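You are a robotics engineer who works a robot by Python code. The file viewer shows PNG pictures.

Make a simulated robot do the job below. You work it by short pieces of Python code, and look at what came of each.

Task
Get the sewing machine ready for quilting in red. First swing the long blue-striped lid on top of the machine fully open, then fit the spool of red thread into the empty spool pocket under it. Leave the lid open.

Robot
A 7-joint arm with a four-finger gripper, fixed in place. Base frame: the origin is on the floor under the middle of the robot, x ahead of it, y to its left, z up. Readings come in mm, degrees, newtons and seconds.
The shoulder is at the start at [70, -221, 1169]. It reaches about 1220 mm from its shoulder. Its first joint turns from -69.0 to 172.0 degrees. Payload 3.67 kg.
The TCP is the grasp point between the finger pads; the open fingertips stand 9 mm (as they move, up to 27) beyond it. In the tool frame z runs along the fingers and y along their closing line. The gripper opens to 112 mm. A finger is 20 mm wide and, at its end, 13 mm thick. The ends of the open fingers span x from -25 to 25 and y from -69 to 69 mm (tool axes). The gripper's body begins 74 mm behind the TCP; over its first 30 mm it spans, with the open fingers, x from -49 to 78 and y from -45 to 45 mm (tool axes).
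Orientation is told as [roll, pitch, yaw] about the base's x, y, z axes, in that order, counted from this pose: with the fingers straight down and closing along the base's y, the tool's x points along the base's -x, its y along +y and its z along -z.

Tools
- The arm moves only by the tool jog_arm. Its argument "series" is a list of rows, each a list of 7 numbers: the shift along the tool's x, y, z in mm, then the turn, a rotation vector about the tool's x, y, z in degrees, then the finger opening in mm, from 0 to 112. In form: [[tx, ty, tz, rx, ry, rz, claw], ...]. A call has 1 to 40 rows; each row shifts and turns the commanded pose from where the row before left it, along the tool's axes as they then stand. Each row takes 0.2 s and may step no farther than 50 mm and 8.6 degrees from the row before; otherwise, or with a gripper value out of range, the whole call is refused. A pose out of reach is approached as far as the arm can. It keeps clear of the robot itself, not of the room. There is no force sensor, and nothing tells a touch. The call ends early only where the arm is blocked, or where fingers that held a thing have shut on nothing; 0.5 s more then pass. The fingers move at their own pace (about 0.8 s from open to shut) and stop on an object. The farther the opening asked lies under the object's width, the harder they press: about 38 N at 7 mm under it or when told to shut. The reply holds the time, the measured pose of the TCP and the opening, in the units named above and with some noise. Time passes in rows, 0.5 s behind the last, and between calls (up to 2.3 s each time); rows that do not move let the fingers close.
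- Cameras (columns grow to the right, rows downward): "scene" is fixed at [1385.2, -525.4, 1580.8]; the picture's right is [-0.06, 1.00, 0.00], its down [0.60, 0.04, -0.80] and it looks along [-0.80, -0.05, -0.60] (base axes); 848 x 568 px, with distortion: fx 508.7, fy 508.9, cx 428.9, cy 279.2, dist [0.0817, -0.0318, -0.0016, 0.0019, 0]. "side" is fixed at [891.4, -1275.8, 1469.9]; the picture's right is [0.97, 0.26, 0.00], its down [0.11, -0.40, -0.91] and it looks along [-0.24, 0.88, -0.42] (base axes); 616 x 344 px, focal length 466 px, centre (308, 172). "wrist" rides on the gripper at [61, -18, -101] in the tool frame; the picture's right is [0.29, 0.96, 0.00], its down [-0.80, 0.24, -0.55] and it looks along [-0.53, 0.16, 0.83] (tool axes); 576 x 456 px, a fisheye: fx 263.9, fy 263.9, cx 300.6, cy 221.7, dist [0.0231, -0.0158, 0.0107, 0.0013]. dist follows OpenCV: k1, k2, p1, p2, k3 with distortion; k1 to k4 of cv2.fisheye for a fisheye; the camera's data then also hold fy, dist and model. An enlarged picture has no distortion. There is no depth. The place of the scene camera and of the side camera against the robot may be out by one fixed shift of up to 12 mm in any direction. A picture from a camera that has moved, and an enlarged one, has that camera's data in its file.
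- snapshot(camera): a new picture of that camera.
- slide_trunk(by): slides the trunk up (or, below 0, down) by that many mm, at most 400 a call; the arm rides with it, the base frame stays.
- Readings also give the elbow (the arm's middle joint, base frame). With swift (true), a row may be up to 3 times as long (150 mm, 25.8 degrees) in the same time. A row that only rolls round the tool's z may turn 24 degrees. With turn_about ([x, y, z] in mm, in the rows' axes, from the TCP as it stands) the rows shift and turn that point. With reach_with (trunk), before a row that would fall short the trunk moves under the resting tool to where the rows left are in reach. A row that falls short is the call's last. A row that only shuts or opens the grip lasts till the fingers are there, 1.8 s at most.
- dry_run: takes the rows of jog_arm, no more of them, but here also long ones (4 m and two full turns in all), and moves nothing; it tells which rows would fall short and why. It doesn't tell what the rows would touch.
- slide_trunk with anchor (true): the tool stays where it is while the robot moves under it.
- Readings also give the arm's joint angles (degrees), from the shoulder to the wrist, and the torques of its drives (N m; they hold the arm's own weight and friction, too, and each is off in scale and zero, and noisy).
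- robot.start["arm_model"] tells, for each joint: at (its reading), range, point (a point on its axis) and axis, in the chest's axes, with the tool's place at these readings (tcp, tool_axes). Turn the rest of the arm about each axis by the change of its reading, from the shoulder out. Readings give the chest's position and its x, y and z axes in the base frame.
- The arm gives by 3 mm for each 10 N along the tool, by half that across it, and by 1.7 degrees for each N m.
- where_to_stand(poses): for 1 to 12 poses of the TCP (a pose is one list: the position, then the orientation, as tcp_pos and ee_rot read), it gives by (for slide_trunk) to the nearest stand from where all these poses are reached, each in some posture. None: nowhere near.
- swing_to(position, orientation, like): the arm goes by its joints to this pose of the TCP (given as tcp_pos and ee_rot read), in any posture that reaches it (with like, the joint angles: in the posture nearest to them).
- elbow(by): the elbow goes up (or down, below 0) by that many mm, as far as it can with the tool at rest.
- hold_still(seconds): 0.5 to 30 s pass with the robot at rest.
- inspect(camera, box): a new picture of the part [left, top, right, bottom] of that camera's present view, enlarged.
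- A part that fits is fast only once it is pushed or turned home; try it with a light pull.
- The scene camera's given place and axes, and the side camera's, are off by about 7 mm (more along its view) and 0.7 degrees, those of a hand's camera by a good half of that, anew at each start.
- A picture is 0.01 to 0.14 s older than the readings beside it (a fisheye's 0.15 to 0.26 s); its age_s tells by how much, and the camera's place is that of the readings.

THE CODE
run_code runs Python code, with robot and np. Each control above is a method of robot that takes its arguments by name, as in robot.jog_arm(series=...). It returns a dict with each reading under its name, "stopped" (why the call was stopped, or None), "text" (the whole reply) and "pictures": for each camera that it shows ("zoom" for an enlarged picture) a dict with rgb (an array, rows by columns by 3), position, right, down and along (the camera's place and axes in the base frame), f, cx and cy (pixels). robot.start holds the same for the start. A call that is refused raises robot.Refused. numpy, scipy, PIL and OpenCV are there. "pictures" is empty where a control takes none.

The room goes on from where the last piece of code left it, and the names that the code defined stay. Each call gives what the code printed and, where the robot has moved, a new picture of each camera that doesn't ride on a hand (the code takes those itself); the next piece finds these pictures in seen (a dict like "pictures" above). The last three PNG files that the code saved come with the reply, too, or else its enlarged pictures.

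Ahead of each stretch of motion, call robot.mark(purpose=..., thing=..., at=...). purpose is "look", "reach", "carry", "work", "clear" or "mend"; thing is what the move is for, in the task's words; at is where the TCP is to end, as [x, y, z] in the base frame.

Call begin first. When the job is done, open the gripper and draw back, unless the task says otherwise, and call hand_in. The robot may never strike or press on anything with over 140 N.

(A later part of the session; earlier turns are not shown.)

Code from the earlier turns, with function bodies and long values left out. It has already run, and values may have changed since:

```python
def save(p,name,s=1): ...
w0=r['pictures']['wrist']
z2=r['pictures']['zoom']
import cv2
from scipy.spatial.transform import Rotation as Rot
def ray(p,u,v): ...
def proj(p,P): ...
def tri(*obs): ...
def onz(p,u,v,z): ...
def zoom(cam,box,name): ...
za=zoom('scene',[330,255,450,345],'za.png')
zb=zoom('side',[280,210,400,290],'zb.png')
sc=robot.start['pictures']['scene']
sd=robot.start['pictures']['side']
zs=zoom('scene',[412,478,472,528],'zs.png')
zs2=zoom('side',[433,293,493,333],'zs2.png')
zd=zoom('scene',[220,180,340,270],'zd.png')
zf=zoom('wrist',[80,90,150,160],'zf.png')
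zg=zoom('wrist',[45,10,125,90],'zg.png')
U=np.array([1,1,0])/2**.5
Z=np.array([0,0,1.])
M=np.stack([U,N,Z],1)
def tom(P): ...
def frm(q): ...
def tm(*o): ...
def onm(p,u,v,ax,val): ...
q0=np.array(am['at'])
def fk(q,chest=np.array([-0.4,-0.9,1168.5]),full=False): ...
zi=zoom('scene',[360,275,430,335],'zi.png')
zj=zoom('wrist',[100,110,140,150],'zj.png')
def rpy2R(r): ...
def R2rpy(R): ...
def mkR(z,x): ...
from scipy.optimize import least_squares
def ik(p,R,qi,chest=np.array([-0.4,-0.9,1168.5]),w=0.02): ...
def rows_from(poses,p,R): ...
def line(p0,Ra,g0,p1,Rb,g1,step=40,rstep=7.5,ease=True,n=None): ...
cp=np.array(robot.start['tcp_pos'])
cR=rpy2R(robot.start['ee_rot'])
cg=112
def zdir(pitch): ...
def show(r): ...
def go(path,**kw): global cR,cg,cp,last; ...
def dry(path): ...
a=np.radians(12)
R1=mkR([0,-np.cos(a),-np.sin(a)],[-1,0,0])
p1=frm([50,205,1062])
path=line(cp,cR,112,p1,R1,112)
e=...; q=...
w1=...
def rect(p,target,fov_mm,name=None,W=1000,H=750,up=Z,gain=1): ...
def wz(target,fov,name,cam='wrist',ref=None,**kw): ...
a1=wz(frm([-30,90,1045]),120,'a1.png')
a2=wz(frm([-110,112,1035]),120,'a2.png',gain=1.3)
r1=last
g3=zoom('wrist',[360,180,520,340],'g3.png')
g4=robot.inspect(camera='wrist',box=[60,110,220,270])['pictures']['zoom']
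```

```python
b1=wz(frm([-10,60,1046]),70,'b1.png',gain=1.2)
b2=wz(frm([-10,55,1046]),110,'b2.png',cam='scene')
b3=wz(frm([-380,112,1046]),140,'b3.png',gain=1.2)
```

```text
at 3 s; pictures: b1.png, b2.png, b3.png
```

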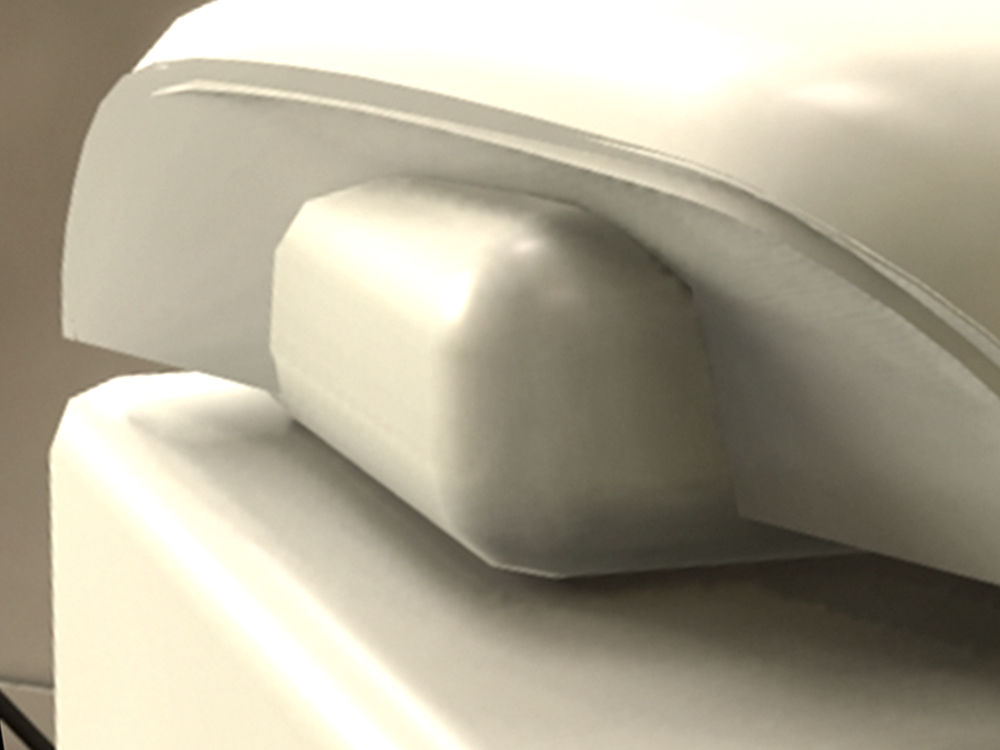

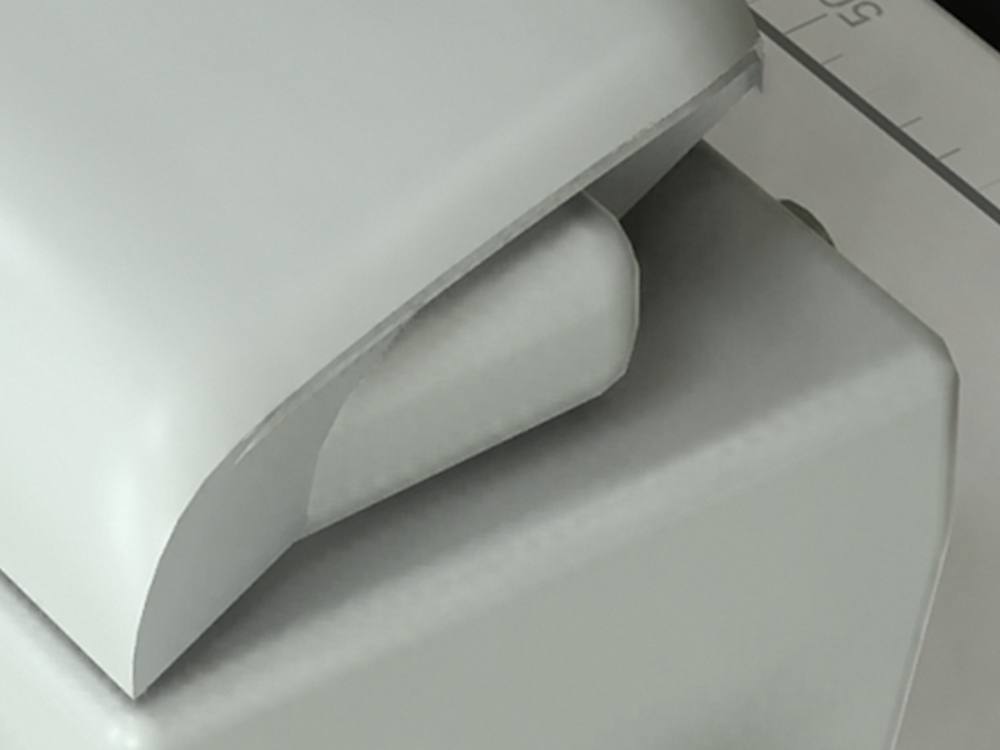

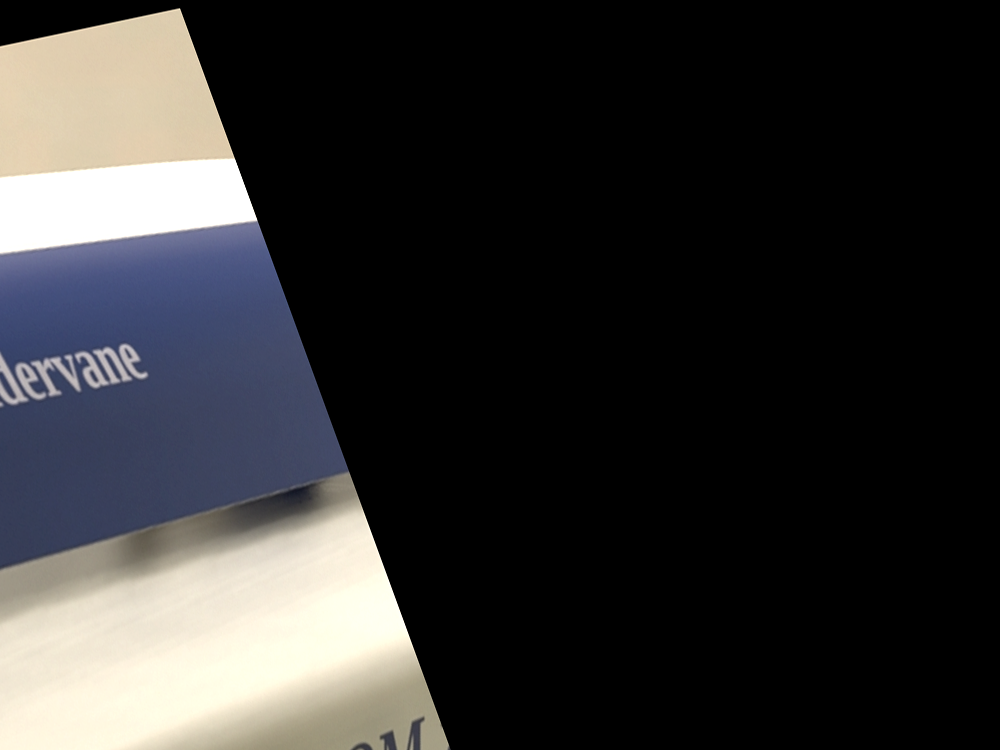

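```python
h1=zoom('scene',[472,283,522,323],'h1.png')
h2=zoom('side',[300,195,345,223],'h2.png')
save(g4,'g4.png')
```

```text
at 3 s; pictures: h1.png, h2.png, g4.png
```

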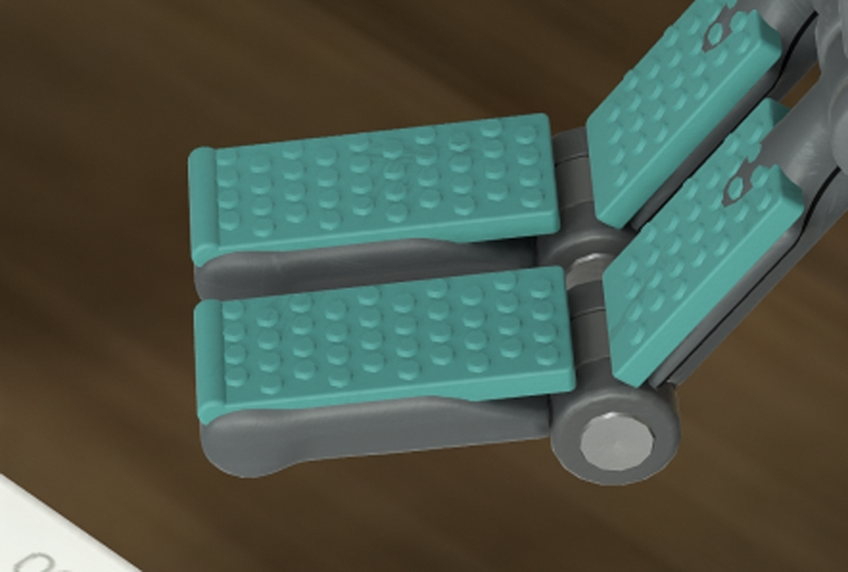

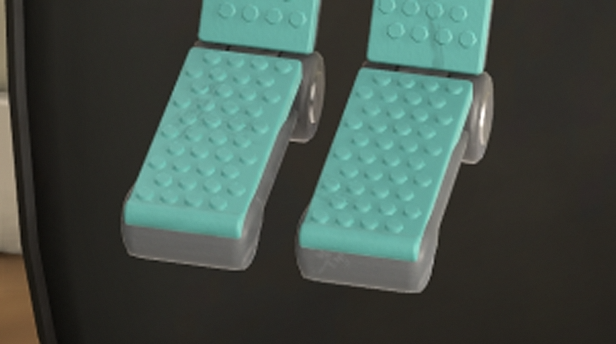

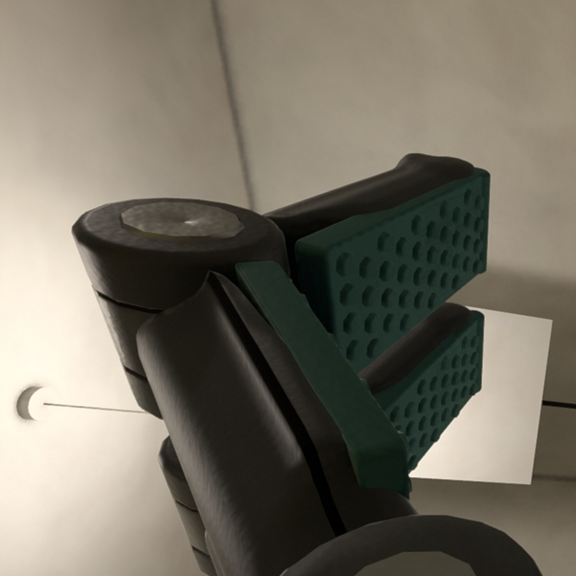

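```python
def camR(p): return np.stack([p['right'],p['down'],p['along']],1).astype(float)
def kind(p):
    if np.linalg.norm(p['position']-sc['position'])<1: return 0
    if np.linalg.norm(p['position']-sd['position'])<1: return 1
    return 2
def corr(p,C=None):
    C=CAL if C is None else C
    c=C[kind(p)];R=camR(p);R2=R@Rot.from_rotvec(np.radians(c[3:])).as_matrix()
    q=dict(p);q['position']=np.array(p['position'])+R@c[:3];q['right'],q['down'],q['along']=R2.T;return q
# nominal wrist mount in the tool
Rt1=rpy2R(r1['ee_rot']); pt1=np.array(r1['tcp_pos'])
print(Rt1.T@(w1['position']-pt1), (Rt1.T@camR(w1)).T.round(4))
Rs=rpy2R(robot.start['ee_rot']); print(Rs.T@(w0['position']-robot.start['tcp_pos']), (Rs.T@camR(w0)).T.round(4))
for p in (w1,a1,a2,g3,g4,b1): print(p['position'])
PTS={
'P1':[(a1,18,320),(zi,141,541),(zb,410,227)],
'P2':[(a1,630,475),(zi,524,124)],
'P3':[(a1,833,442),(zj,300,257)],
'P4':[(a1,702,165),(zj,148,356),(za,418,115)],
'N':[(a1,587,676),(zj,484,367)],
'LED':[(a2,664,565),(zf,270,140)],
'inner':[(a2,738,332),(zf,160,95)],
'hook':[(a1,826,580),(zj,366,245)],
'spool':[(zs,426,207),(zs2,315,108)],
'tapeA':[(zd,677,401),(zg,271,526),(z2,355,218)],
'tapeB':[(zd,695,412),(zg,282,531),(z2,365,215)],
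'tapeC':[(zd,563,560),(z2,413,256)],
}
FIX=[]
for x,og,oh,os_,o4 in [(25,(168,91),(190,151),(126,209),(489,171)),(5,(116,167),(193,251),(243,222),(486,271)),(-5,(93,206),(196,304),(300,234),(483,312)),(-25,(51,268),(199,410),(418,246),(481,391))]:
    P=pt1+Rt1@np.array([x*0.98 if abs(x)>10 else x*1.1,56.3,8.5])
    FIX+=[(P,g3,*og),(P,h1,*oh),(P,h2,*os_)]
    FIX+=[(pt1+Rt1@np.array([x*0.98 if abs(x)>10 else x*1.1,-56.3,8.5]),g4,*o4)]
def BA(verbose=True):
    global CAL,XP
    names=list(PTS); X0=np.array([tri(*PTS[n])[0] for n in names])
    sig=np.array([[9,9,12,.7,.7,.7],[9,9,12,.7,.7,.7],[3,3,4,.4,.4,.4]])
    def res1(p,u,v,X,C):
        o,d=ray(corr(p,C),u,v); e=(X-o)-d*((X-o)@d); dist=np.linalg.norm(X-o)
        s=0.4 if kind(p)<2 else 0.2+dist*0.0015
        return e/s,e
    def f(x):
        C=x[:18].reshape(3,6);X=x[18:].reshape(-1,3);out=[(C/sig).ravel()]
        for n,Xi in zip(names,X):
            for p,u,v in PTS[n]: out.append(res1(p,u,v,Xi,C)[0])
        for P,p,u,v in FIX: out.append(res1(p,u,v,P,C)[1]/0.7)
        return np.concatenate(out)
    s=least_squares(f,np.r_[np.zeros(18),X0.ravel()],loss='soft_l1',f_scale=2)
    CAL=s.x[:18].reshape(3,6);XP=dict(zip(names,s.x[18:].reshape(-1,3)))
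    print(CAL.round(2))
    if verbose:
        for n in names: print(n,tom(XP[n]),[round(float(np.linalg.norm(res1(p,u,v,XP[n],CAL)[1])),2) for p,u,v in PTS[n]])
        print([round(float(np.linalg.norm(res1(p,u,v,P,CAL)[1])),1) for P,p,u,v in FIX])
BA()
```

```text
[  62.40408565  -18.48988476 -101.79176909] [[ 2.870e-01  9.579e-01 -7.000e-04]
 [-7.980e-01  2.387e-01 -5.535e-01]
 [-5.300e-01  1.595e-01  8.329e-01]]
[  60.36866663  -17.82873592 -101.23127118] [[ 2.895e-01  9.572e-01  5.000e-04]
 [-7.968e-01  2.413e-01 -5.540e-01]
 [-5.304e-01  1.600e-01  8.325e-01]]
[ 634.4 -383.1 1100.7]
[ 634.4 -383.1 1100.7]
[ 634.4 -383.1 1100.7]
[ 634.4 -383.1 1100.7]
[ 634.4 -383.1 1100.7]
[ 634.4 -383.1 1100.7]
[[ -4.21  -3.18 -13.27  -0.56   0.12   0.6 ]
 [ -5.3  -12.97  -3.25  -0.5    0.04  -0.06]
 [  1.1    0.95   5.42   0.33  -0.18   0.  ]]
P1 [   4.3   -9.9 1037.2] [0.66, 0.14, 0.27]
P2 [ -37.9  108.2 1036.8] [0.13, 0.07]
P3 [ -62.   112.3 1039.1] [0.15, 0.56]
P4 [ -57.3   89.2 1068.5] [0.36, 0.08, 0.16]
N [ -31.2  110.9 1015.1] [0.15, 0.58]
LED [-134.4  115.8 1008. ] [0.21, 0.66]
inner [-152.7  111.2 1034.6] [0.02, 0.07]
hook [ -59.9  115.3 1023.7] [0.01, 0.02]
spool [219.8 -45.5 883.5] [0.09, 0.09]
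tapeA [-212.3   51.7 1070.7] [0.23, 0.89, 0.29]
tapeB [-203.2   52.1 1070.7] [0.19, 3.71, 0.33]
tapeC [-182.7   -6.6 1057.8] [0.29, 0.29]
[0.3, 0.3, 0.4, 0.6, 0.4, 0.2, 0.7, 0.4, 0.1, 0.3, 0.7, 0.9, 0.6, 0.3, 0.5, 0.8]
at 3 s; pictures: none, as the robot has not moved
```

```python
TIP=np.array([0,56,9.])
def hookpose(s,t,z,pitch,yaw=0):
    R=Rot.from_euler('z',yaw,degrees=True).as_matrix()@mkR(zdir(pitch),-U)
    return frm([s,t,z])-R@TIP,R,112
pre=hookpose(-97,135,1036,33)
path=line(cp,cR,112,*pre,step=30,rstep=7)
arc=[hookpose(-97,-5+r_*np.cos(np.radians(a)),1036+r_*np.sin(np.radians(a)),33-a*0.1) for a,r_ in zip(range(0,130,10),[115,105]+[95]*11)]
dry(path+arc)
q=np.array(last['joint angles'])
for pp,RR,g in path+arc:
    q,e=ik(pp,RR,q); print(q.round(0),round(e,1),tom(pp+RR@[25,56,9]),tom(pp+RR@[-25,56,9]),tom(pp+RR@[0,-56,9]),fk(q,full=True)[2][3].round(0))
```

```text
23 every row is in reach
[ 136.   22.   12.  112.   78.   96. -119.] 0.0 [  27.9  221.1 1006.6] [  64.4  186.9 1006.3] [  29.6  185.4 1115.7] [ 430. -412. 1494.]
[ 138.   24.   11.  114.   74.   93. -121.] 0.0 [  15.   213.9 1009.2] [  53.6  182.2 1008.4] [  17.8  175.3 1117.2] [ 413. -428. 1502.]
[ 142.   27.    8.  117.   68.   89. -124.] 0.0 [  -4.4  203.1 1013. ] [  37.1  175.3 1011.6] [4.0000e-01 1.6010e+02 1.1193e+03] [ 385. -454. 1513.]
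[ 146.   30.    5.  120.   63.   83. -127.] 0.0 [ -23.9  192.1 1016.9] [  20.2  168.5 1015.1] [ -16.6  145.1 1121.3] [ 353. -480. 1521.]
[ 150.   33.    2.  122.   57.   78. -130.] 0.0 [ -43.4  181.  1020.7] [   2.7  161.9 1018.9] [ -33.3  130.4 1123.2] [ 319. -507. 1527.]
[ 155.   37.   -2.  123.   52.   72. -134.] 0.0 [ -63.   169.7 1024.5] [ -15.2  155.2 1022.8] [ -49.6  115.8 1125. ] [ 282. -533. 1529.]
[ 159.   40.   -6.  124.   48.   65. -139.] 0.0 [ -82.7  158.3 1028.4] [ -33.6  148.6 1027. ] [ -65.7  101.6 1126.7] [ 243. -557. 1529.]
[ 165.   42.  -11.  124.   45.   57. -144.] 0.0 [-102.3  146.7 1032.2] [ -52.6  141.9 1031.4] [ -81.5   87.6 1128.3] [ 204. -576. 1527.]
[ 168.   43.  -15.  123.   43.   51. -147.] 0.0 [-115.4  138.9 1034.7] [ -65.5  137.3 1034.5] [ -91.8   78.5 1129.4] [ 180. -586. 1525.]
[ 170.   44.  -16.  123.   43.   48. -149.] 0.0 [-122.  135. 1036.] [ -72.  135. 1036.] [ -97.    74.  1129.9] [ 169. -589. 1524.]
[ 168.   44.  -16.  119.   43.   46. -150.] 0.0 [-122.  110. 1036.] [ -72.  110. 1036.] [ -97.    49.  1129.9] [ 180. -591. 1520.]
[ 169.   43.  -16.  118.   44.   45. -151.] 0.0 [-122.    98.4 1054.2] [ -72.    98.4 1054.2] [ -97.    39.1 1149.2] [ 177. -585. 1526.]
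[ 169.   43.  -16.  116.   45.   44. -152.] 0.0 [-122.    84.3 1068.5] [ -72.    84.3 1068.5] [ -97.    26.6 1164.5] [ 177. -582. 1530.]
[ 169.   42.  -16.  116.   45.   44. -153.] 0.0 [-122.    77.3 1083.5] [ -72.    77.3 1083.5] [ -97.    21.3 1180.5] [ 174. -578. 1535.]
[ 170.   42.  -16.  114.   45.   43. -153.] 0.0 [-122.    67.8 1097.1] [ -72.    67.8 1097.1] [ -97.    13.5 1195. ] [ 173. -575. 1538.]
[ 169.   41.  -15.  113.   46.   43. -154.] 0.0 [-122.    56.1 1108.8] [ -72.    56.1 1108.8] [ -97.     3.5 1207.7] [ 174. -573. 1540.]
[ 169.   41.  -15.  111.   45.   42. -154.] 0.0 [-122.    42.5 1118.3] [ -72.    42.5 1118.3] [ -97.    -8.3 1218.1] [ 177. -572. 1539.]
[ 168.   42.  -15.  109.   45.   42. -154.] 0.0 [-122.    27.5 1125.3] [ -72.    27.5 1125.3] [ -97.   -21.6 1225.9] [ 182. -573. 1537.]
[ 167.   42.  -14.  108.   44.   41. -154.] 0.0 [-122.    11.5 1129.6] [ -72.    11.5 1129.6] [ -97.   -35.8 1231.1] [ 188. -576. 1533.]
[ 166.   43.  -14.  106.   43.   41. -154.] 0.0 [-122.   -5. 1131.] [ -72.   -5. 1131.] [ -97.   -50.6 1233.3] [ 196. -579. 1527.]
[ 164.   43.  -13.  104.   42.   41. -154.] 0.0 [-122.   -21.5 1129.6] [ -72.   -21.5 1129.6] [ -97.   -65.3 1232.7] [ 204. -584. 1519.]
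[ 163.   44.  -12.  102.   40.   41. -153.] 0.0 [-122.   -37.5 1125.3] [ -72.   -37.5 1125.3] [ -97.   -79.4 1229.1] [ 213. -590. 1509.]
[ 161.   45.  -11.  100.   38.   41. -152.] 0.0 [-122.   -52.5 1118.3] [ -72.   -52.5 1118.3] [ -97.   -92.6 1222.8] [ 221. -596. 1498.]
at 3 s; pictures: scene, side
```

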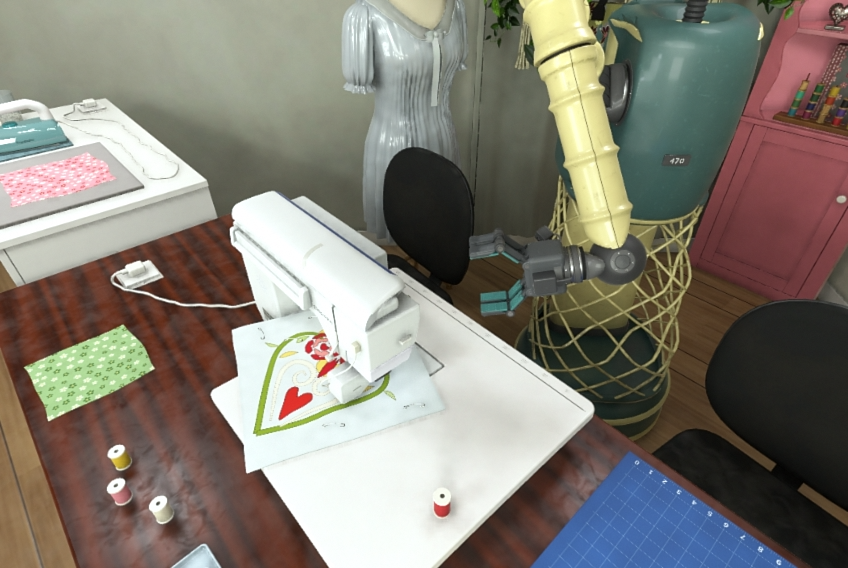

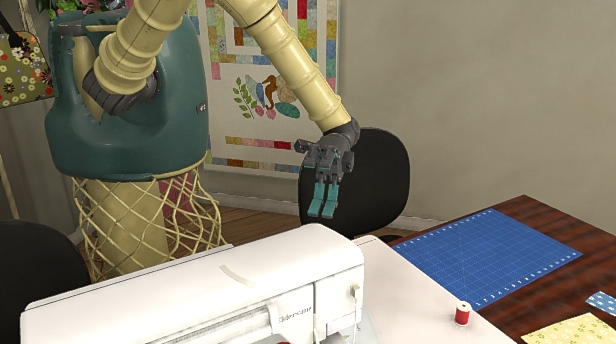

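```python
robot.mark(purpose='reach',thing='long blue-striped lid',at=[float(v) for v in pre[0]])
r2=go(path)
w2=robot.snapshot(camera='wrist')['pictures']['wrist']; save(w2,'w2.png',2)
c1=wz(frm([-95,115,1035]),150,'c1.png')
c2=wz(frm([-50,110,1035]),90,'c2.png')
print(cR.T@(w2['position']-cp))
```

```text
{'stopped': None, 't': 5.7, 'tcp_pos': [656.3, -648.3, 1087.7], 'ee_rot': [-57.1, -0.3, 45.1], 'finger_gap': 111.7, 'joint angles': [167.8, 38.7, -18.5, 122.9, 40.9, 44.1, -142.3], 'joint torques': [23.78, -27.87, 10.48, -9.49, -0.72, 0.89, -0.05], 'elbow': [185.8, -557.4, 1551.4], 'trunk travel left (down, up)': [-617.0, 223.0]} m [ -97.4  111.8 1087.7]
err [-0.1 -0.4 -0.2] [ 0.14 -0.28  0.1 ]
[  61.0383656   -18.41340215 -101.70023609]
at 6 s; pictures: scene, side, w2.png, c1.png, c2.png
```

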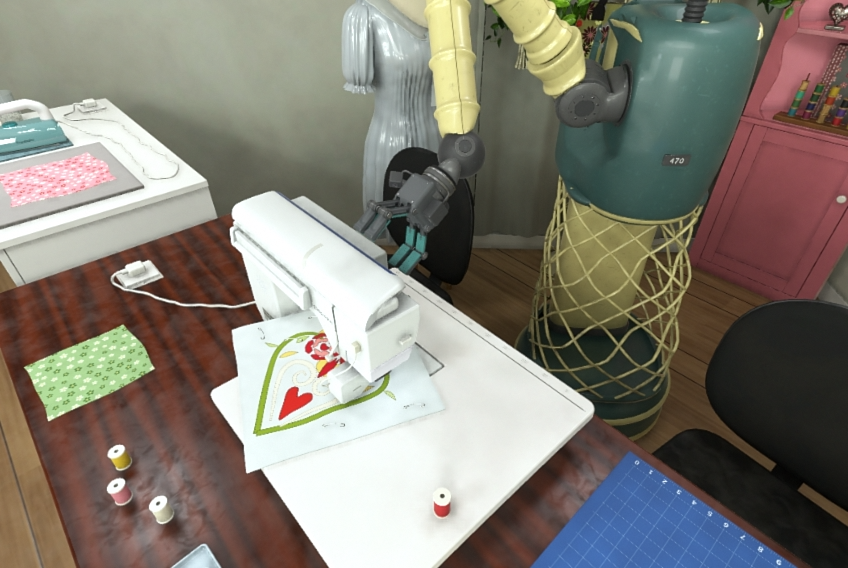

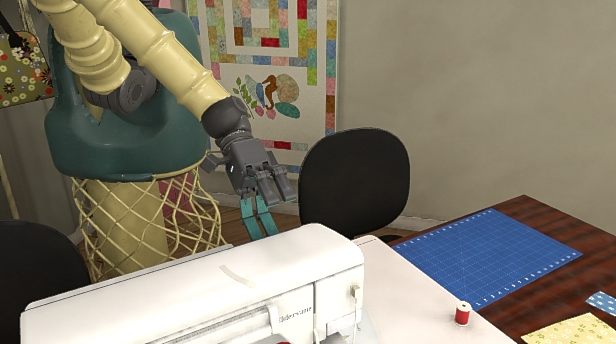

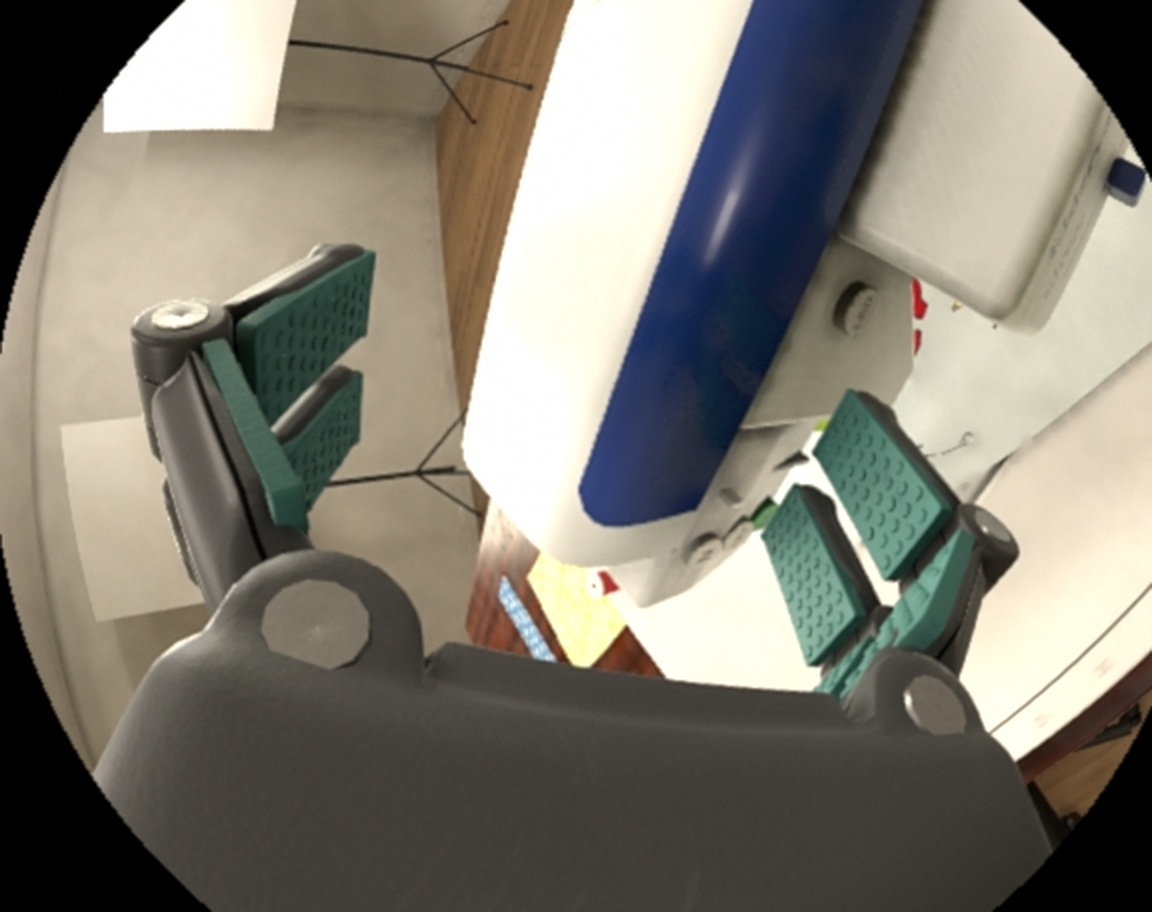

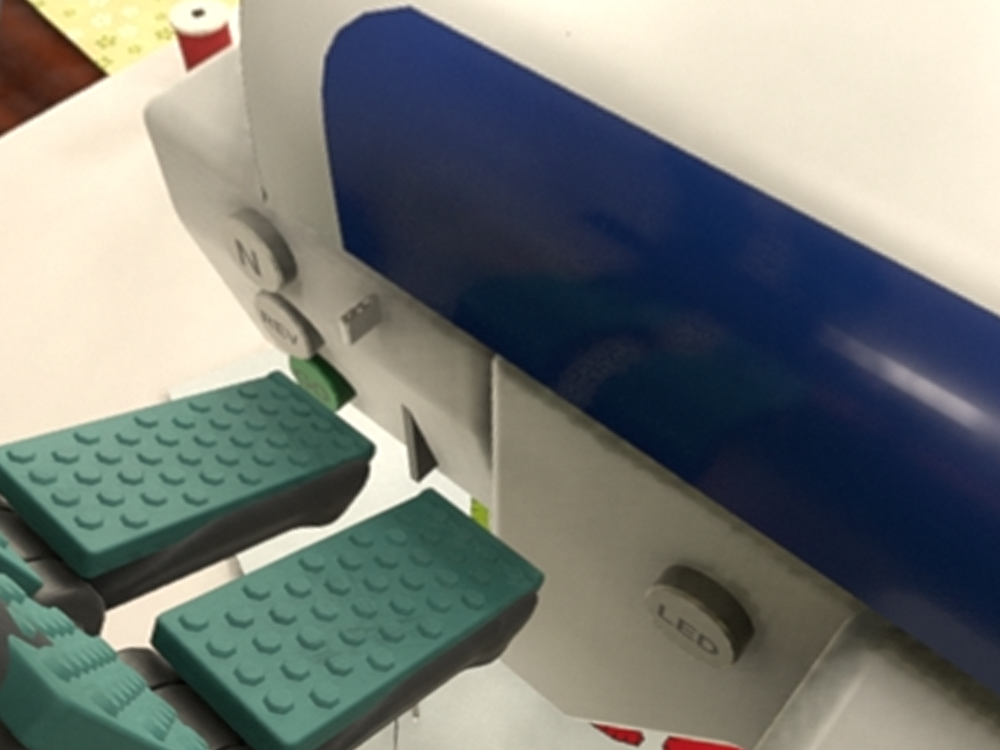

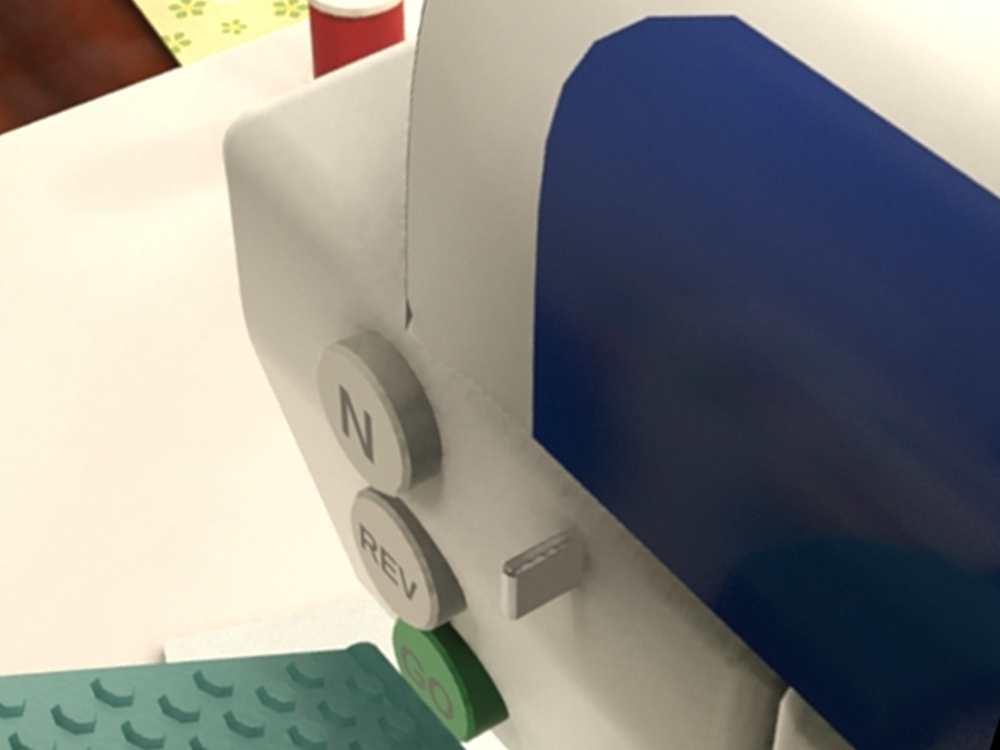

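```python
PTS['P2'].append((c2,408,330)); PTS['P3'].append((c2,533,437)); PTS['P4'].append((c2,735,16))
PTS['N'].append((c2,357,423)); PTS['LED'].append((c1,688,630)); PTS['hook'].append((c2,507,570))
PTS['spool'].append((c1,198,13)); PTS['inner'].append((c1,860,610))
PTS['tapeB']=[PTS['tapeB'][0],PTS['tapeB'][2]]
BA()
def lineM(obsA,obsB):
    # a line parallel-ish: intersect rays of A with plane of B
    pB=corr(obsB[0]); o,d1=ray(pB,*obsB[1]); _,d2=ray(pB,*obsB[2]); n=np.cross(d1,d2)
    out=[]
    for uv in obsA[1:]:
        oa,da=ray(corr(obsA[0]),*uv); out.append(tom(oa+da*((o-oa)@n)/(da@n)))
    return out
print('lip',lineM((c1,(344,248),(1000,706)),(a2,(175,413),(1000,248))))
print('blue top',lineM((c1,(410,7),(1000,316)),(a2,(5,113),(1000,18))))
print('pad',[onm(corr(c1),*uv,2,1036) for uv in [(277,372),(374,447),(430,490),(543,575)]])
print('body top edge',[onm(corr(a2),*uv,1,109) for uv in [(375,415),(560,370),(730,333)]])
print('rear',[onm(corr(zd),127,248,2,1037)], onm(corr(zd),390,73,2,1068.5))
```

```text
[[  4.03  -6.63  -6.6   -0.8   -0.35   0.59]
 [ -5.85 -12.78   6.65  -0.55   0.07  -0.21]
 [  1.26   0.53   4.98   0.18  -0.13   0.19]]
P1 [   4.9   -7.4 1037.2] [0.6, 0.18, 0.19]
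P2 [ -38.9  110.8 1034.7] [2.8, 0.14, 1.55]
P3 [ -61.6  113.9 1039. ] [0.1, 0.69, 0.1]
P4 [ -56.7   90.8 1068.1] [0.73, 0.32, 0.34, 0.08]
N [ -30.6  112.6 1015.4] [0.18, 0.65, 0.01]
LED [-134.6  116.4 1007.3] [0.17, 1.09, 0.12]
inner [-153.2  112.2 1033.7] [0.66, 0.96, 0.29]
hook [ -60.3  115.7 1022.9] [0.4, 0.95, 0.24]
spool [219.6 -42.2 884.4] [0.16, 0.11, 1.54]
tapeA [-210.1   52.4 1070.6] [0.27, 1.22, 0.25]
tapeB [-200.8   52.4 1070.9] [0.16, 0.16]
tapeC [-180.6   -5.3 1058.1] [0.22, 0.22]
[0.7, 0.3, 0.3, 1.1, 0.1, 0.1, 0.7, 0.3, 0.5, 0.6, 0.7, 1.2, 0.5, 0.2, 0.5, 0.5]
lip [array([ -63.2,  113.8, 1039.1]), array([-171.1,  116. , 1039.6])]
blue top [array([ -59.5,   92.2, 1068.9]), array([-148.9,   92.8, 1068.9])]
pad [array([ -71.5,  135.7, 1036. ]), array([ -91.4,  135.7, 1036. ]), array([-101.9,  135.7, 1036. ]), array([-121.2,  135.5, 1036. ])]
body top edge [array([ -94.2,  109. , 1032.7]), array([-123.5,  109. , 1033.3]), array([-154.4,  109. , 1033.3])]
rear [array([-458.6,   -9.1, 1037. ])] [-451.1   90.1 1068.5]
at 6 s; pictures: none, as the robot has not moved
```

```python
way=[(128,1035),(120,1034),(114.5,1034),(111.5,1035),(109.5,1037.5),(107.5,1041),(105,1046),(102,1053),(98,1061),(94,1067)]
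path=[hookpose(-97,t,z,33) for t,z in way]
robot.mark(purpose='work',thing='long blue-striped lid',at=[float(v) for v in path[-1][0]])
r3=go(path)
w3=robot.snapshot(camera='wrist')['pictures']['wrist']; save(w3,'w3.png',2)
d1=wz(frm([-40,60,1060]),220,'d1.png',cam='scene')
d2=wz(frm([-95,100,1070]),150,'d2.png')
```

```text
{'stopped': None, 't': 8.2, 'tcp_pos': [687.0, -676.5, 1119.7], 'ee_rot': [-56.9, -0.2, 45.2], 'finger_gap': 111.7, 'joint angles': [162.9, 27.4, -23.4, 116.9, 40.7, 31.2, -133.6], 'joint torques': [26.91, -23.46, 5.9, -12.05, -0.72, 1.32, -0.15], 'elbow': [233.7, -473.2, 1595.7], 'trunk travel left (down, up)': [-617.0, 223.0]} m [ -95.6   70.1 1119.7]
err [1.6 0.4 0.8] [ 0.21 -0.07  0.2 ]
at 8 s; pictures: scene, side, w3.png, d1.png, d2.png
```

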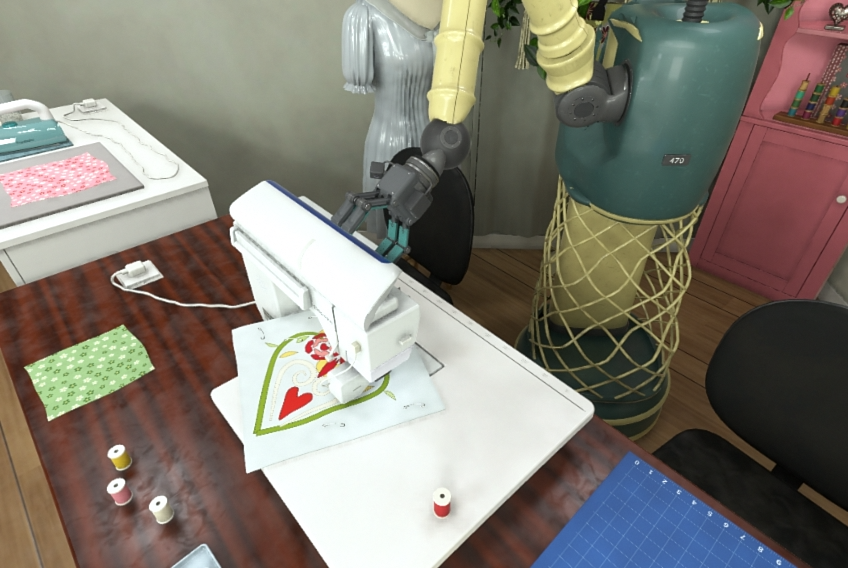

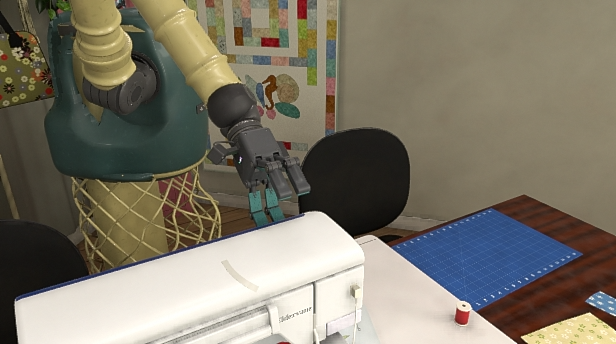

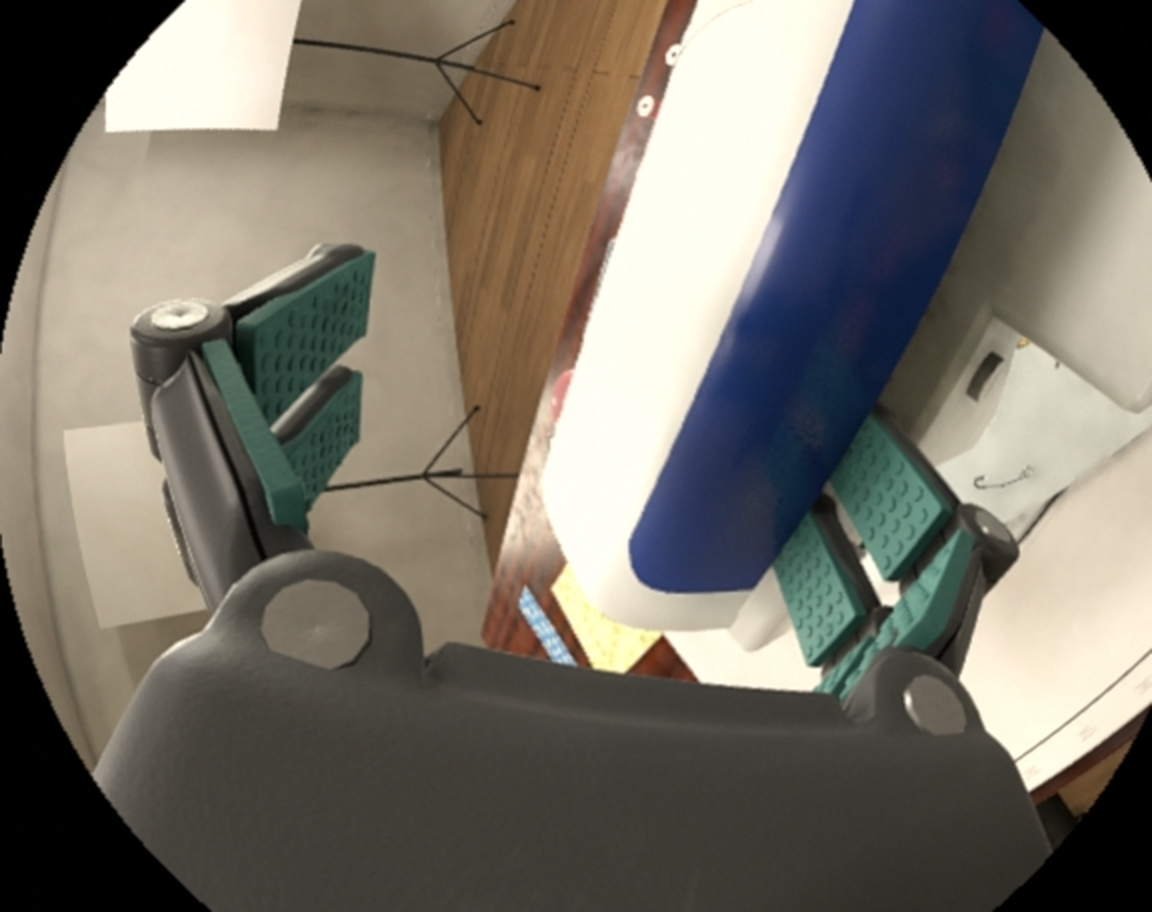

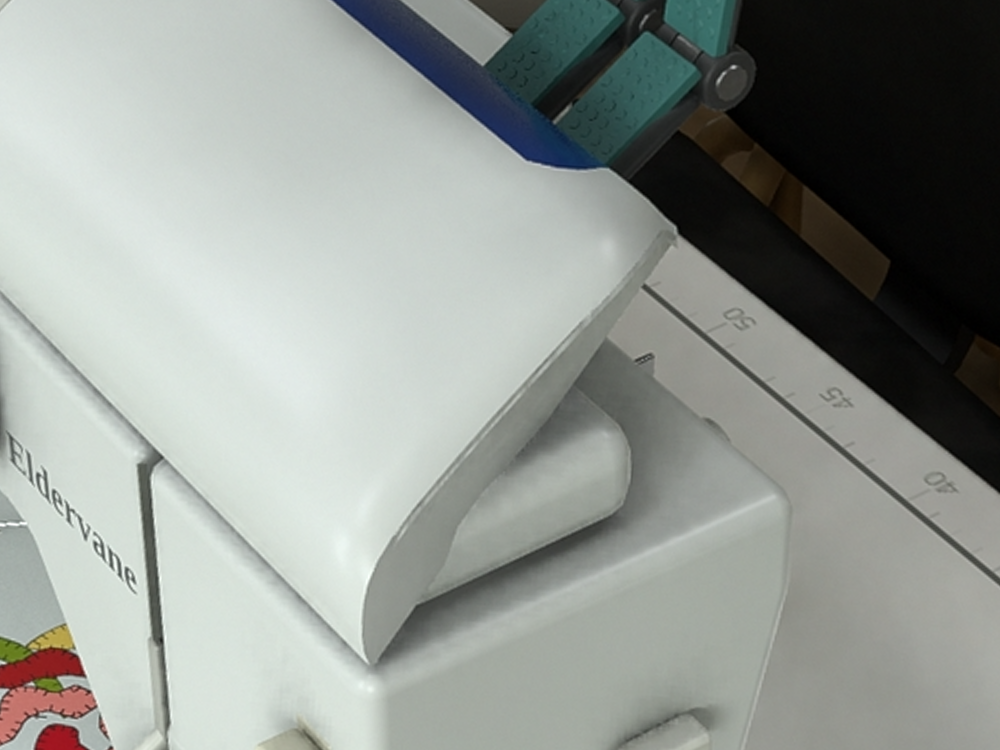

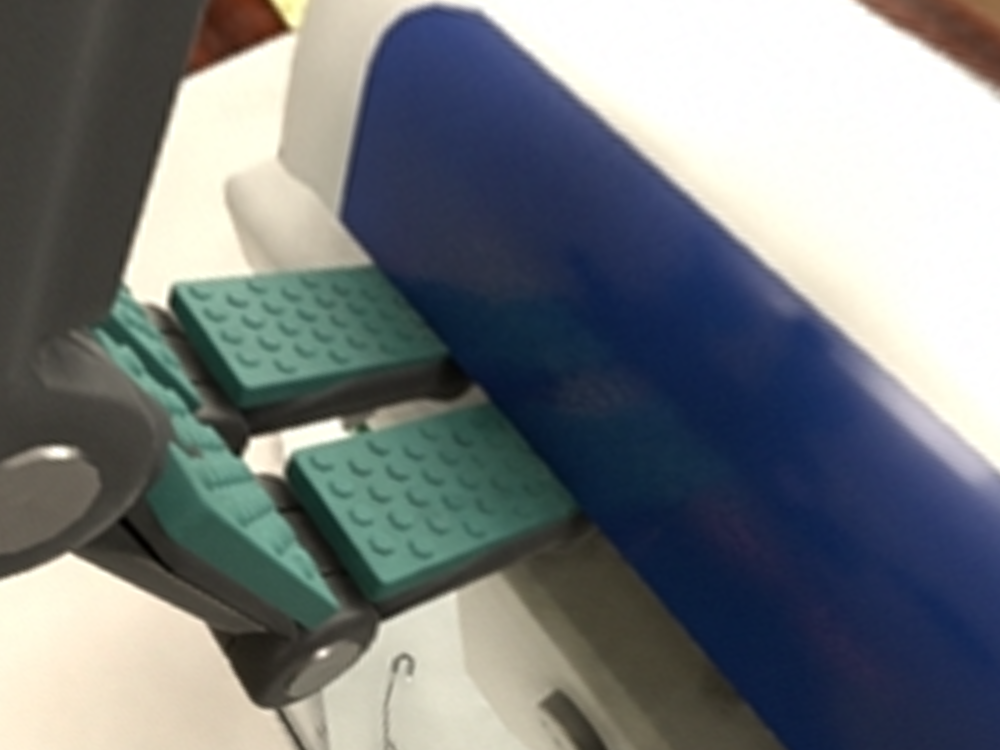

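```python
def tc(*o):
    X,r=tri(*[(corr(p),u,v) for p,u,v in o]); return tom(X),r
P3n,_=tc((d1,607,168),(d2,341,221));print(P3n,_)
P4n,_=tc((d1,526,159),(d2,480,11));print(P4n,_)
P1n=onm(corr(d1),370,664,0,4.9);print(P1n, onm(corr(zi),141,541,0,4.9))
print(onm(corr(d1),526,159,0,-56.7),onm(corr(d1),607,168,0,-61.6))
A_=np.array([tom(XP[k])[1:] for k in ('P1','P3','P4')]);B_=np.array([P1n[1:],P3n[1:],P4n[1:]])
def r2(a): a=np.radians(a); return np.array([[np.cos(a),-np.sin(a)],[np.sin(a),np.cos(a)]])
s=least_squares(lambda x:((A_-x[:2])@r2(x[2]).T+x[:2]-B_).ravel(),[0,1040,20]);print(s.x,s.fun.round(1))
```

```text
[ -63.3  104.9 1077.6] [0.2, 0.2]
[ -55.8   75.3 1096.9] [1.5, 1.5]
[   4.9   -6.2 1035.8] [   4.9   -7.4 1037. ]
[ -56.7   77.7 1095.4] [ -61.6  103.4 1079.2]
[  -1.96113983 1036.56096633   19.55144856] [-1.1 -0.5  1.5  0.  -0.4  0.4]
at 8 s; pictures: none, as the robot has not moved
```

```python
HT,HZ=-3,1037
def arcpose(a,r_,pitch): return hookpose(-97,HT+r_*np.cos(np.radians(a)),HZ+r_*np.sin(np.radians(a)),pitch)
angs=[20,25,32,40,48,56,64,71,77,82,85]
path=[arcpose(a,np.interp(a,[17,50,85],[101.6,97,95]),np.interp(a,[17,85],[33,20])) for a in angs]
if dry(path):
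    robot.mark(purpose='work',thing='long blue-striped lid',at=[float(v) for v in path[-1][0]])
    r4=go(path)
    w4=robot.snapshot(camera='wrist')['pictures']['wrist']; save(w4,'w4.png',2)
    e1=wz(frm([-40,20,1100]),260,'e1.png',cam='scene')
```

```text
11 every row is in reach
{'stopped': None, 't': 11.3, 'tcp_pos': [740.2, -731.8, 1188.6], 'ee_rot': [-70.3, 0.2, 44.9], 'finger_gap': 111.7, 'joint angles': [162.3, 31.5, -20.8, 108.8, 32.2, 38.4, -132.5], 'joint torques': [28.12, -27.25, 7.9, -12.02, -0.61, 1.13, 0.02], 'elbow': [232.9, -504.5, 1573.1], 'trunk travel left (down, up)': [-617.0, 223.0]} m [ -97.1   -6.6 1188.6]
err [ 0.8 -0.9  1.3] [-0.35 -0.07 -0.1 ]
at 11 s; pictures: scene, side, w4.png, e1.png
```

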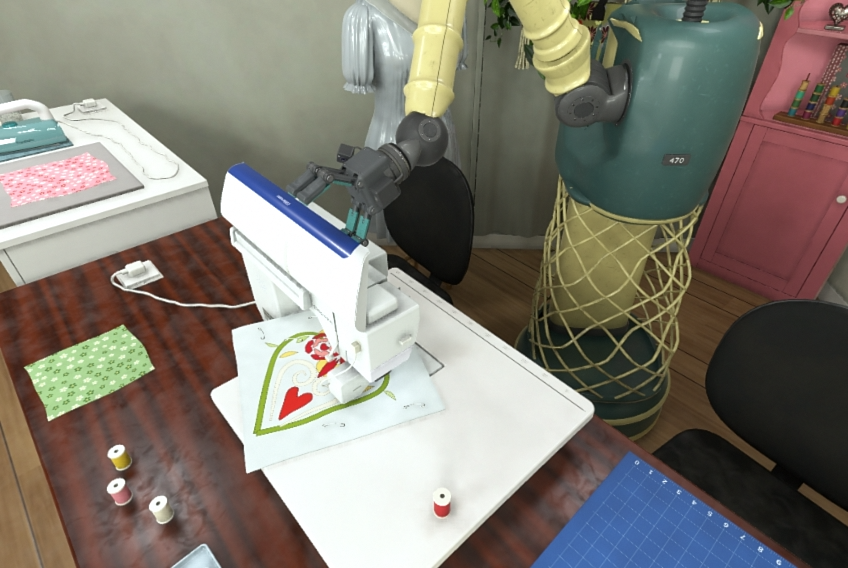

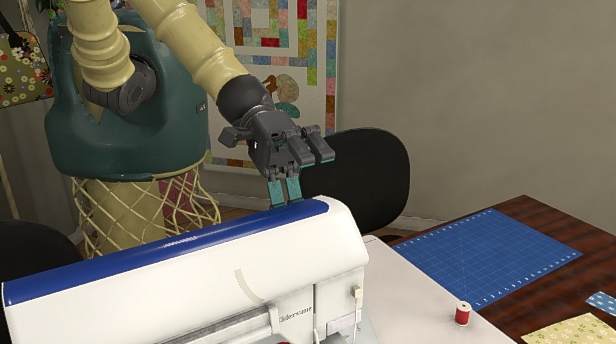

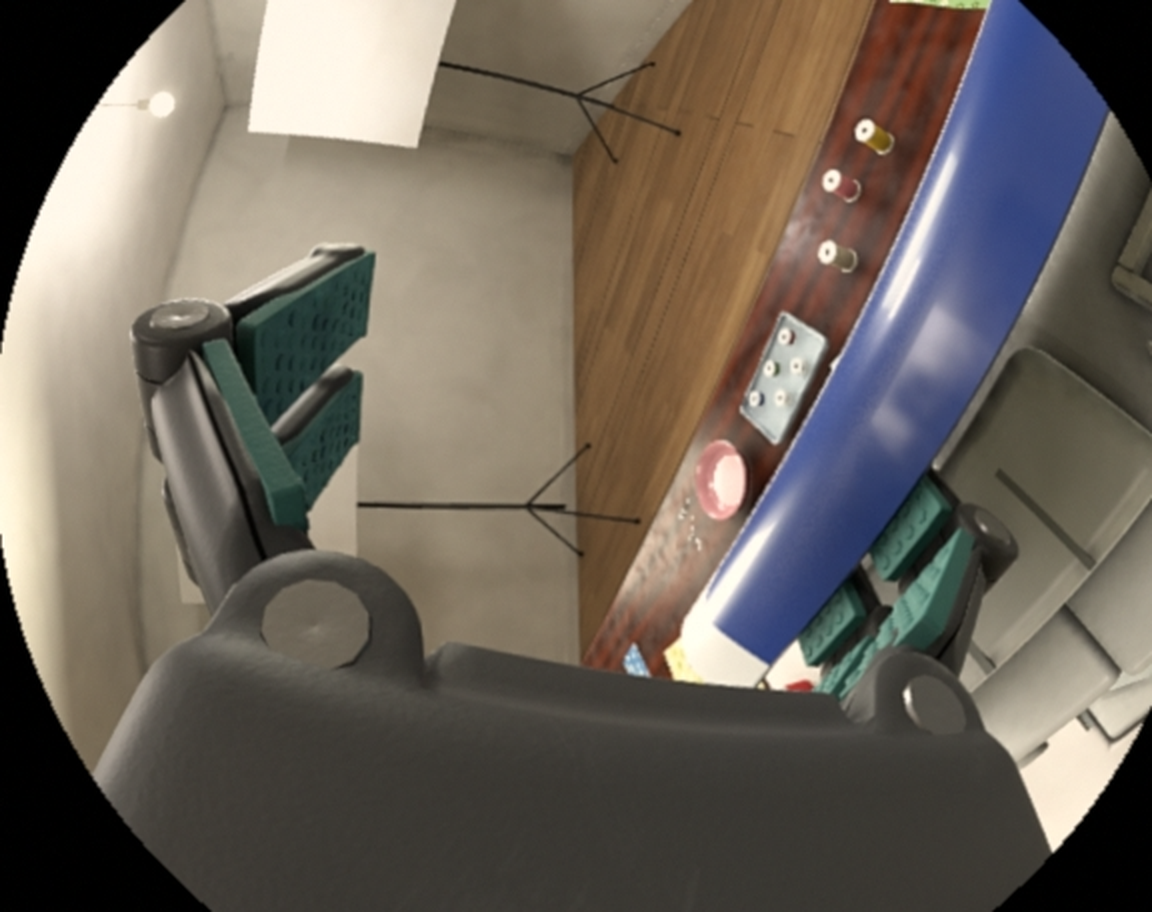

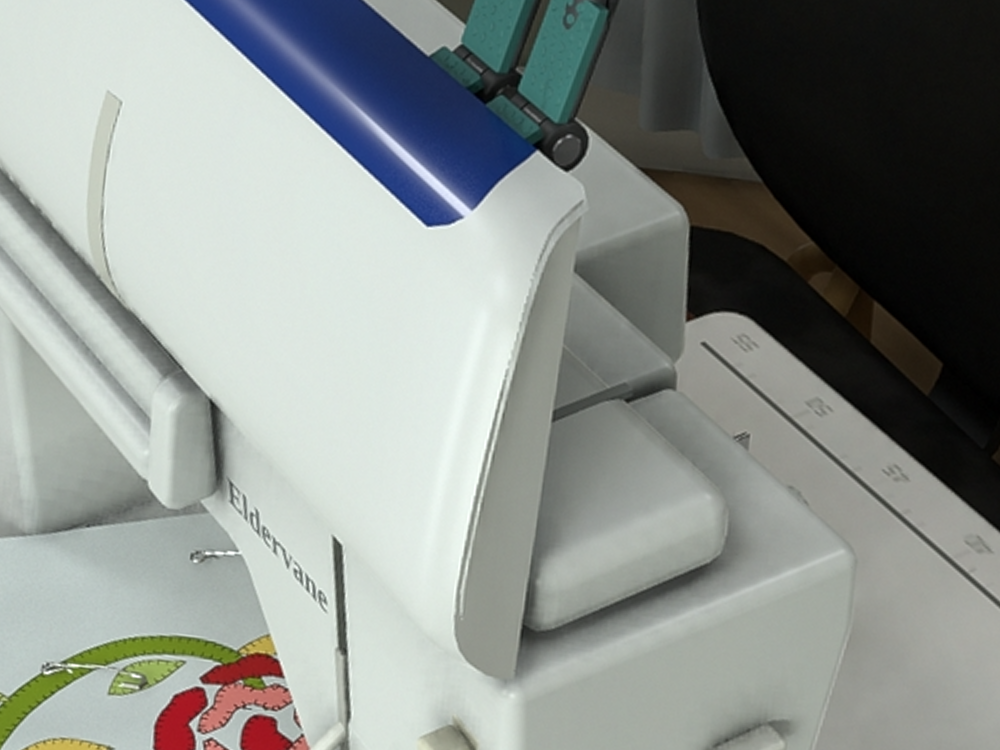

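```python
P3b=onm(corr(e1),536,150,0,-61.6);P4b=onm(corr(e1),428,227,0,-56.7);P1b=onm(corr(e1),514,679,0,4.9);TAb=onm(corr(e1),108,91,0,-210.1)
print(P3b,P4b,P1b,TAb)
A_=np.array([tom(XP[k])[1:] for k in ('P1','P3','P4','tapeA')]);B_=np.array([P1b[1:],P3b[1:],P4b[1:],TAb[1:]])
s=least_squares(lambda x:((A_-x[:2])@r2(x[2]).T+x[:2]-B_).ravel(),[0,1040,70]);print(s.x,s.fun.round(1))
print(tc((e1,536,150),(w4,769/2,666/2)))
print(cR.T@(w4['position']-cp))
```

```text
[ -61.6   44.  1144.5] [ -56.7    8.  1136.4] [   4.9   -5.5 1033.4] [-210.1  -11.6 1102.6]
[  -4.06440014 1036.82379628   64.99366026] [-0.3  0.6 -0.2  0.2 -0.3 -0.4  0.8 -0.3]
(array([ -59.5,   40.4, 1146.6]), [2.0, 2.0])
[ 59.27059864 -18.87769285 -99.47164698]
at 11 s; pictures: none, as the robot has not moved
```

```python
HT,HZ=-4.06,1036.8
def lidangle(name=None):
    z=robot.inspect(camera='scene',box=[190,140,400,290])['pictures']['zoom']
    if name: save(z,name)
    zc_=corr(z); v=tom(XP['P3'])[1:]-[HT,HZ]; out=[]
    for s_ in (-70,-200,-330):
        an=np.arange(50,150,0.1)
        P=np.array([frm([s_,*(r2(a)@v+[HT,HZ])]) for a in an]); uv=proj(zc_,P).round().astype(int)
        uv[:,0]=uv[:,0].clip(0,z['rgb'].shape[1]-1);uv[:,1]=uv[:,1].clip(0,z['rgb'].shape[0]-1)
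        c=z['rgb'][uv[:,1],uv[:,0]].astype(int); b=(c[:,2]-c[:,1]>22)&(c[:,2]-c[:,0]>30)
        out.append(round(float(an[b.argmax()]),1) if b.any() else None)
    return out
def jac(q):
    p,R=fk(q);J=np.zeros((6,7))
    for i in range(7):
        d=np.zeros(7);d[i]=0.01;p2,R2=fk(q+d)
        J[:3,i]=(p2-p)/1000/np.radians(0.01);J[3:,i]=Rot.from_matrix(R2@R.T).as_rotvec()/np.radians(0.01)
    return J
def dF(r,rb):
    J=jac(np.array(r['joint angles']));dt=np.array(r['joint torques'])-np.array(rb['joint torques'])
    return (np.linalg.lstsq(J[:3].T,dt,rcond=None)[0]@M).round(1)
print(lidangle())
def lidpose(th): return arcpose(th+19.4,95,20)
robot.mark(purpose='work',thing='long blue-striped lid',at=[float(v) for v in lidpose(84)[0]])
r5=go([lidpose(a) for a in (68,73,78,82,84)])
print(lidangle('la.png'),dF(r5,r4))
```

```text
[64.4, 64.9, 64.7]
{'stopped': None, 't': 12.7, 'tcp_pos': [762.2, -751.8, 1184.0], 'ee_rot': [-70.1, 0.2, 44.9], 'finger_gap': 111.7, 'joint angles': [159.5, 31.9, -20.5, 104.3, 32.4, 35.8, -132.6], 'joint torques': [30.03, -26.49, 7.5, -12.41, -0.7, 1.33, -0.08], 'elbow': [255.8, -506.2, 1564.6], 'trunk travel left (down, up)': [-617.0, 223.0]} m [ -95.7  -36.3 1184. ]
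err [ 0.6  1.3 -0.9] [-0.21  0.07 -0.1 ]
[81.0, 81.2, 81.2] [-2.   1.8  1.7]
at 13 s; pictures: scene, side, la.png
```

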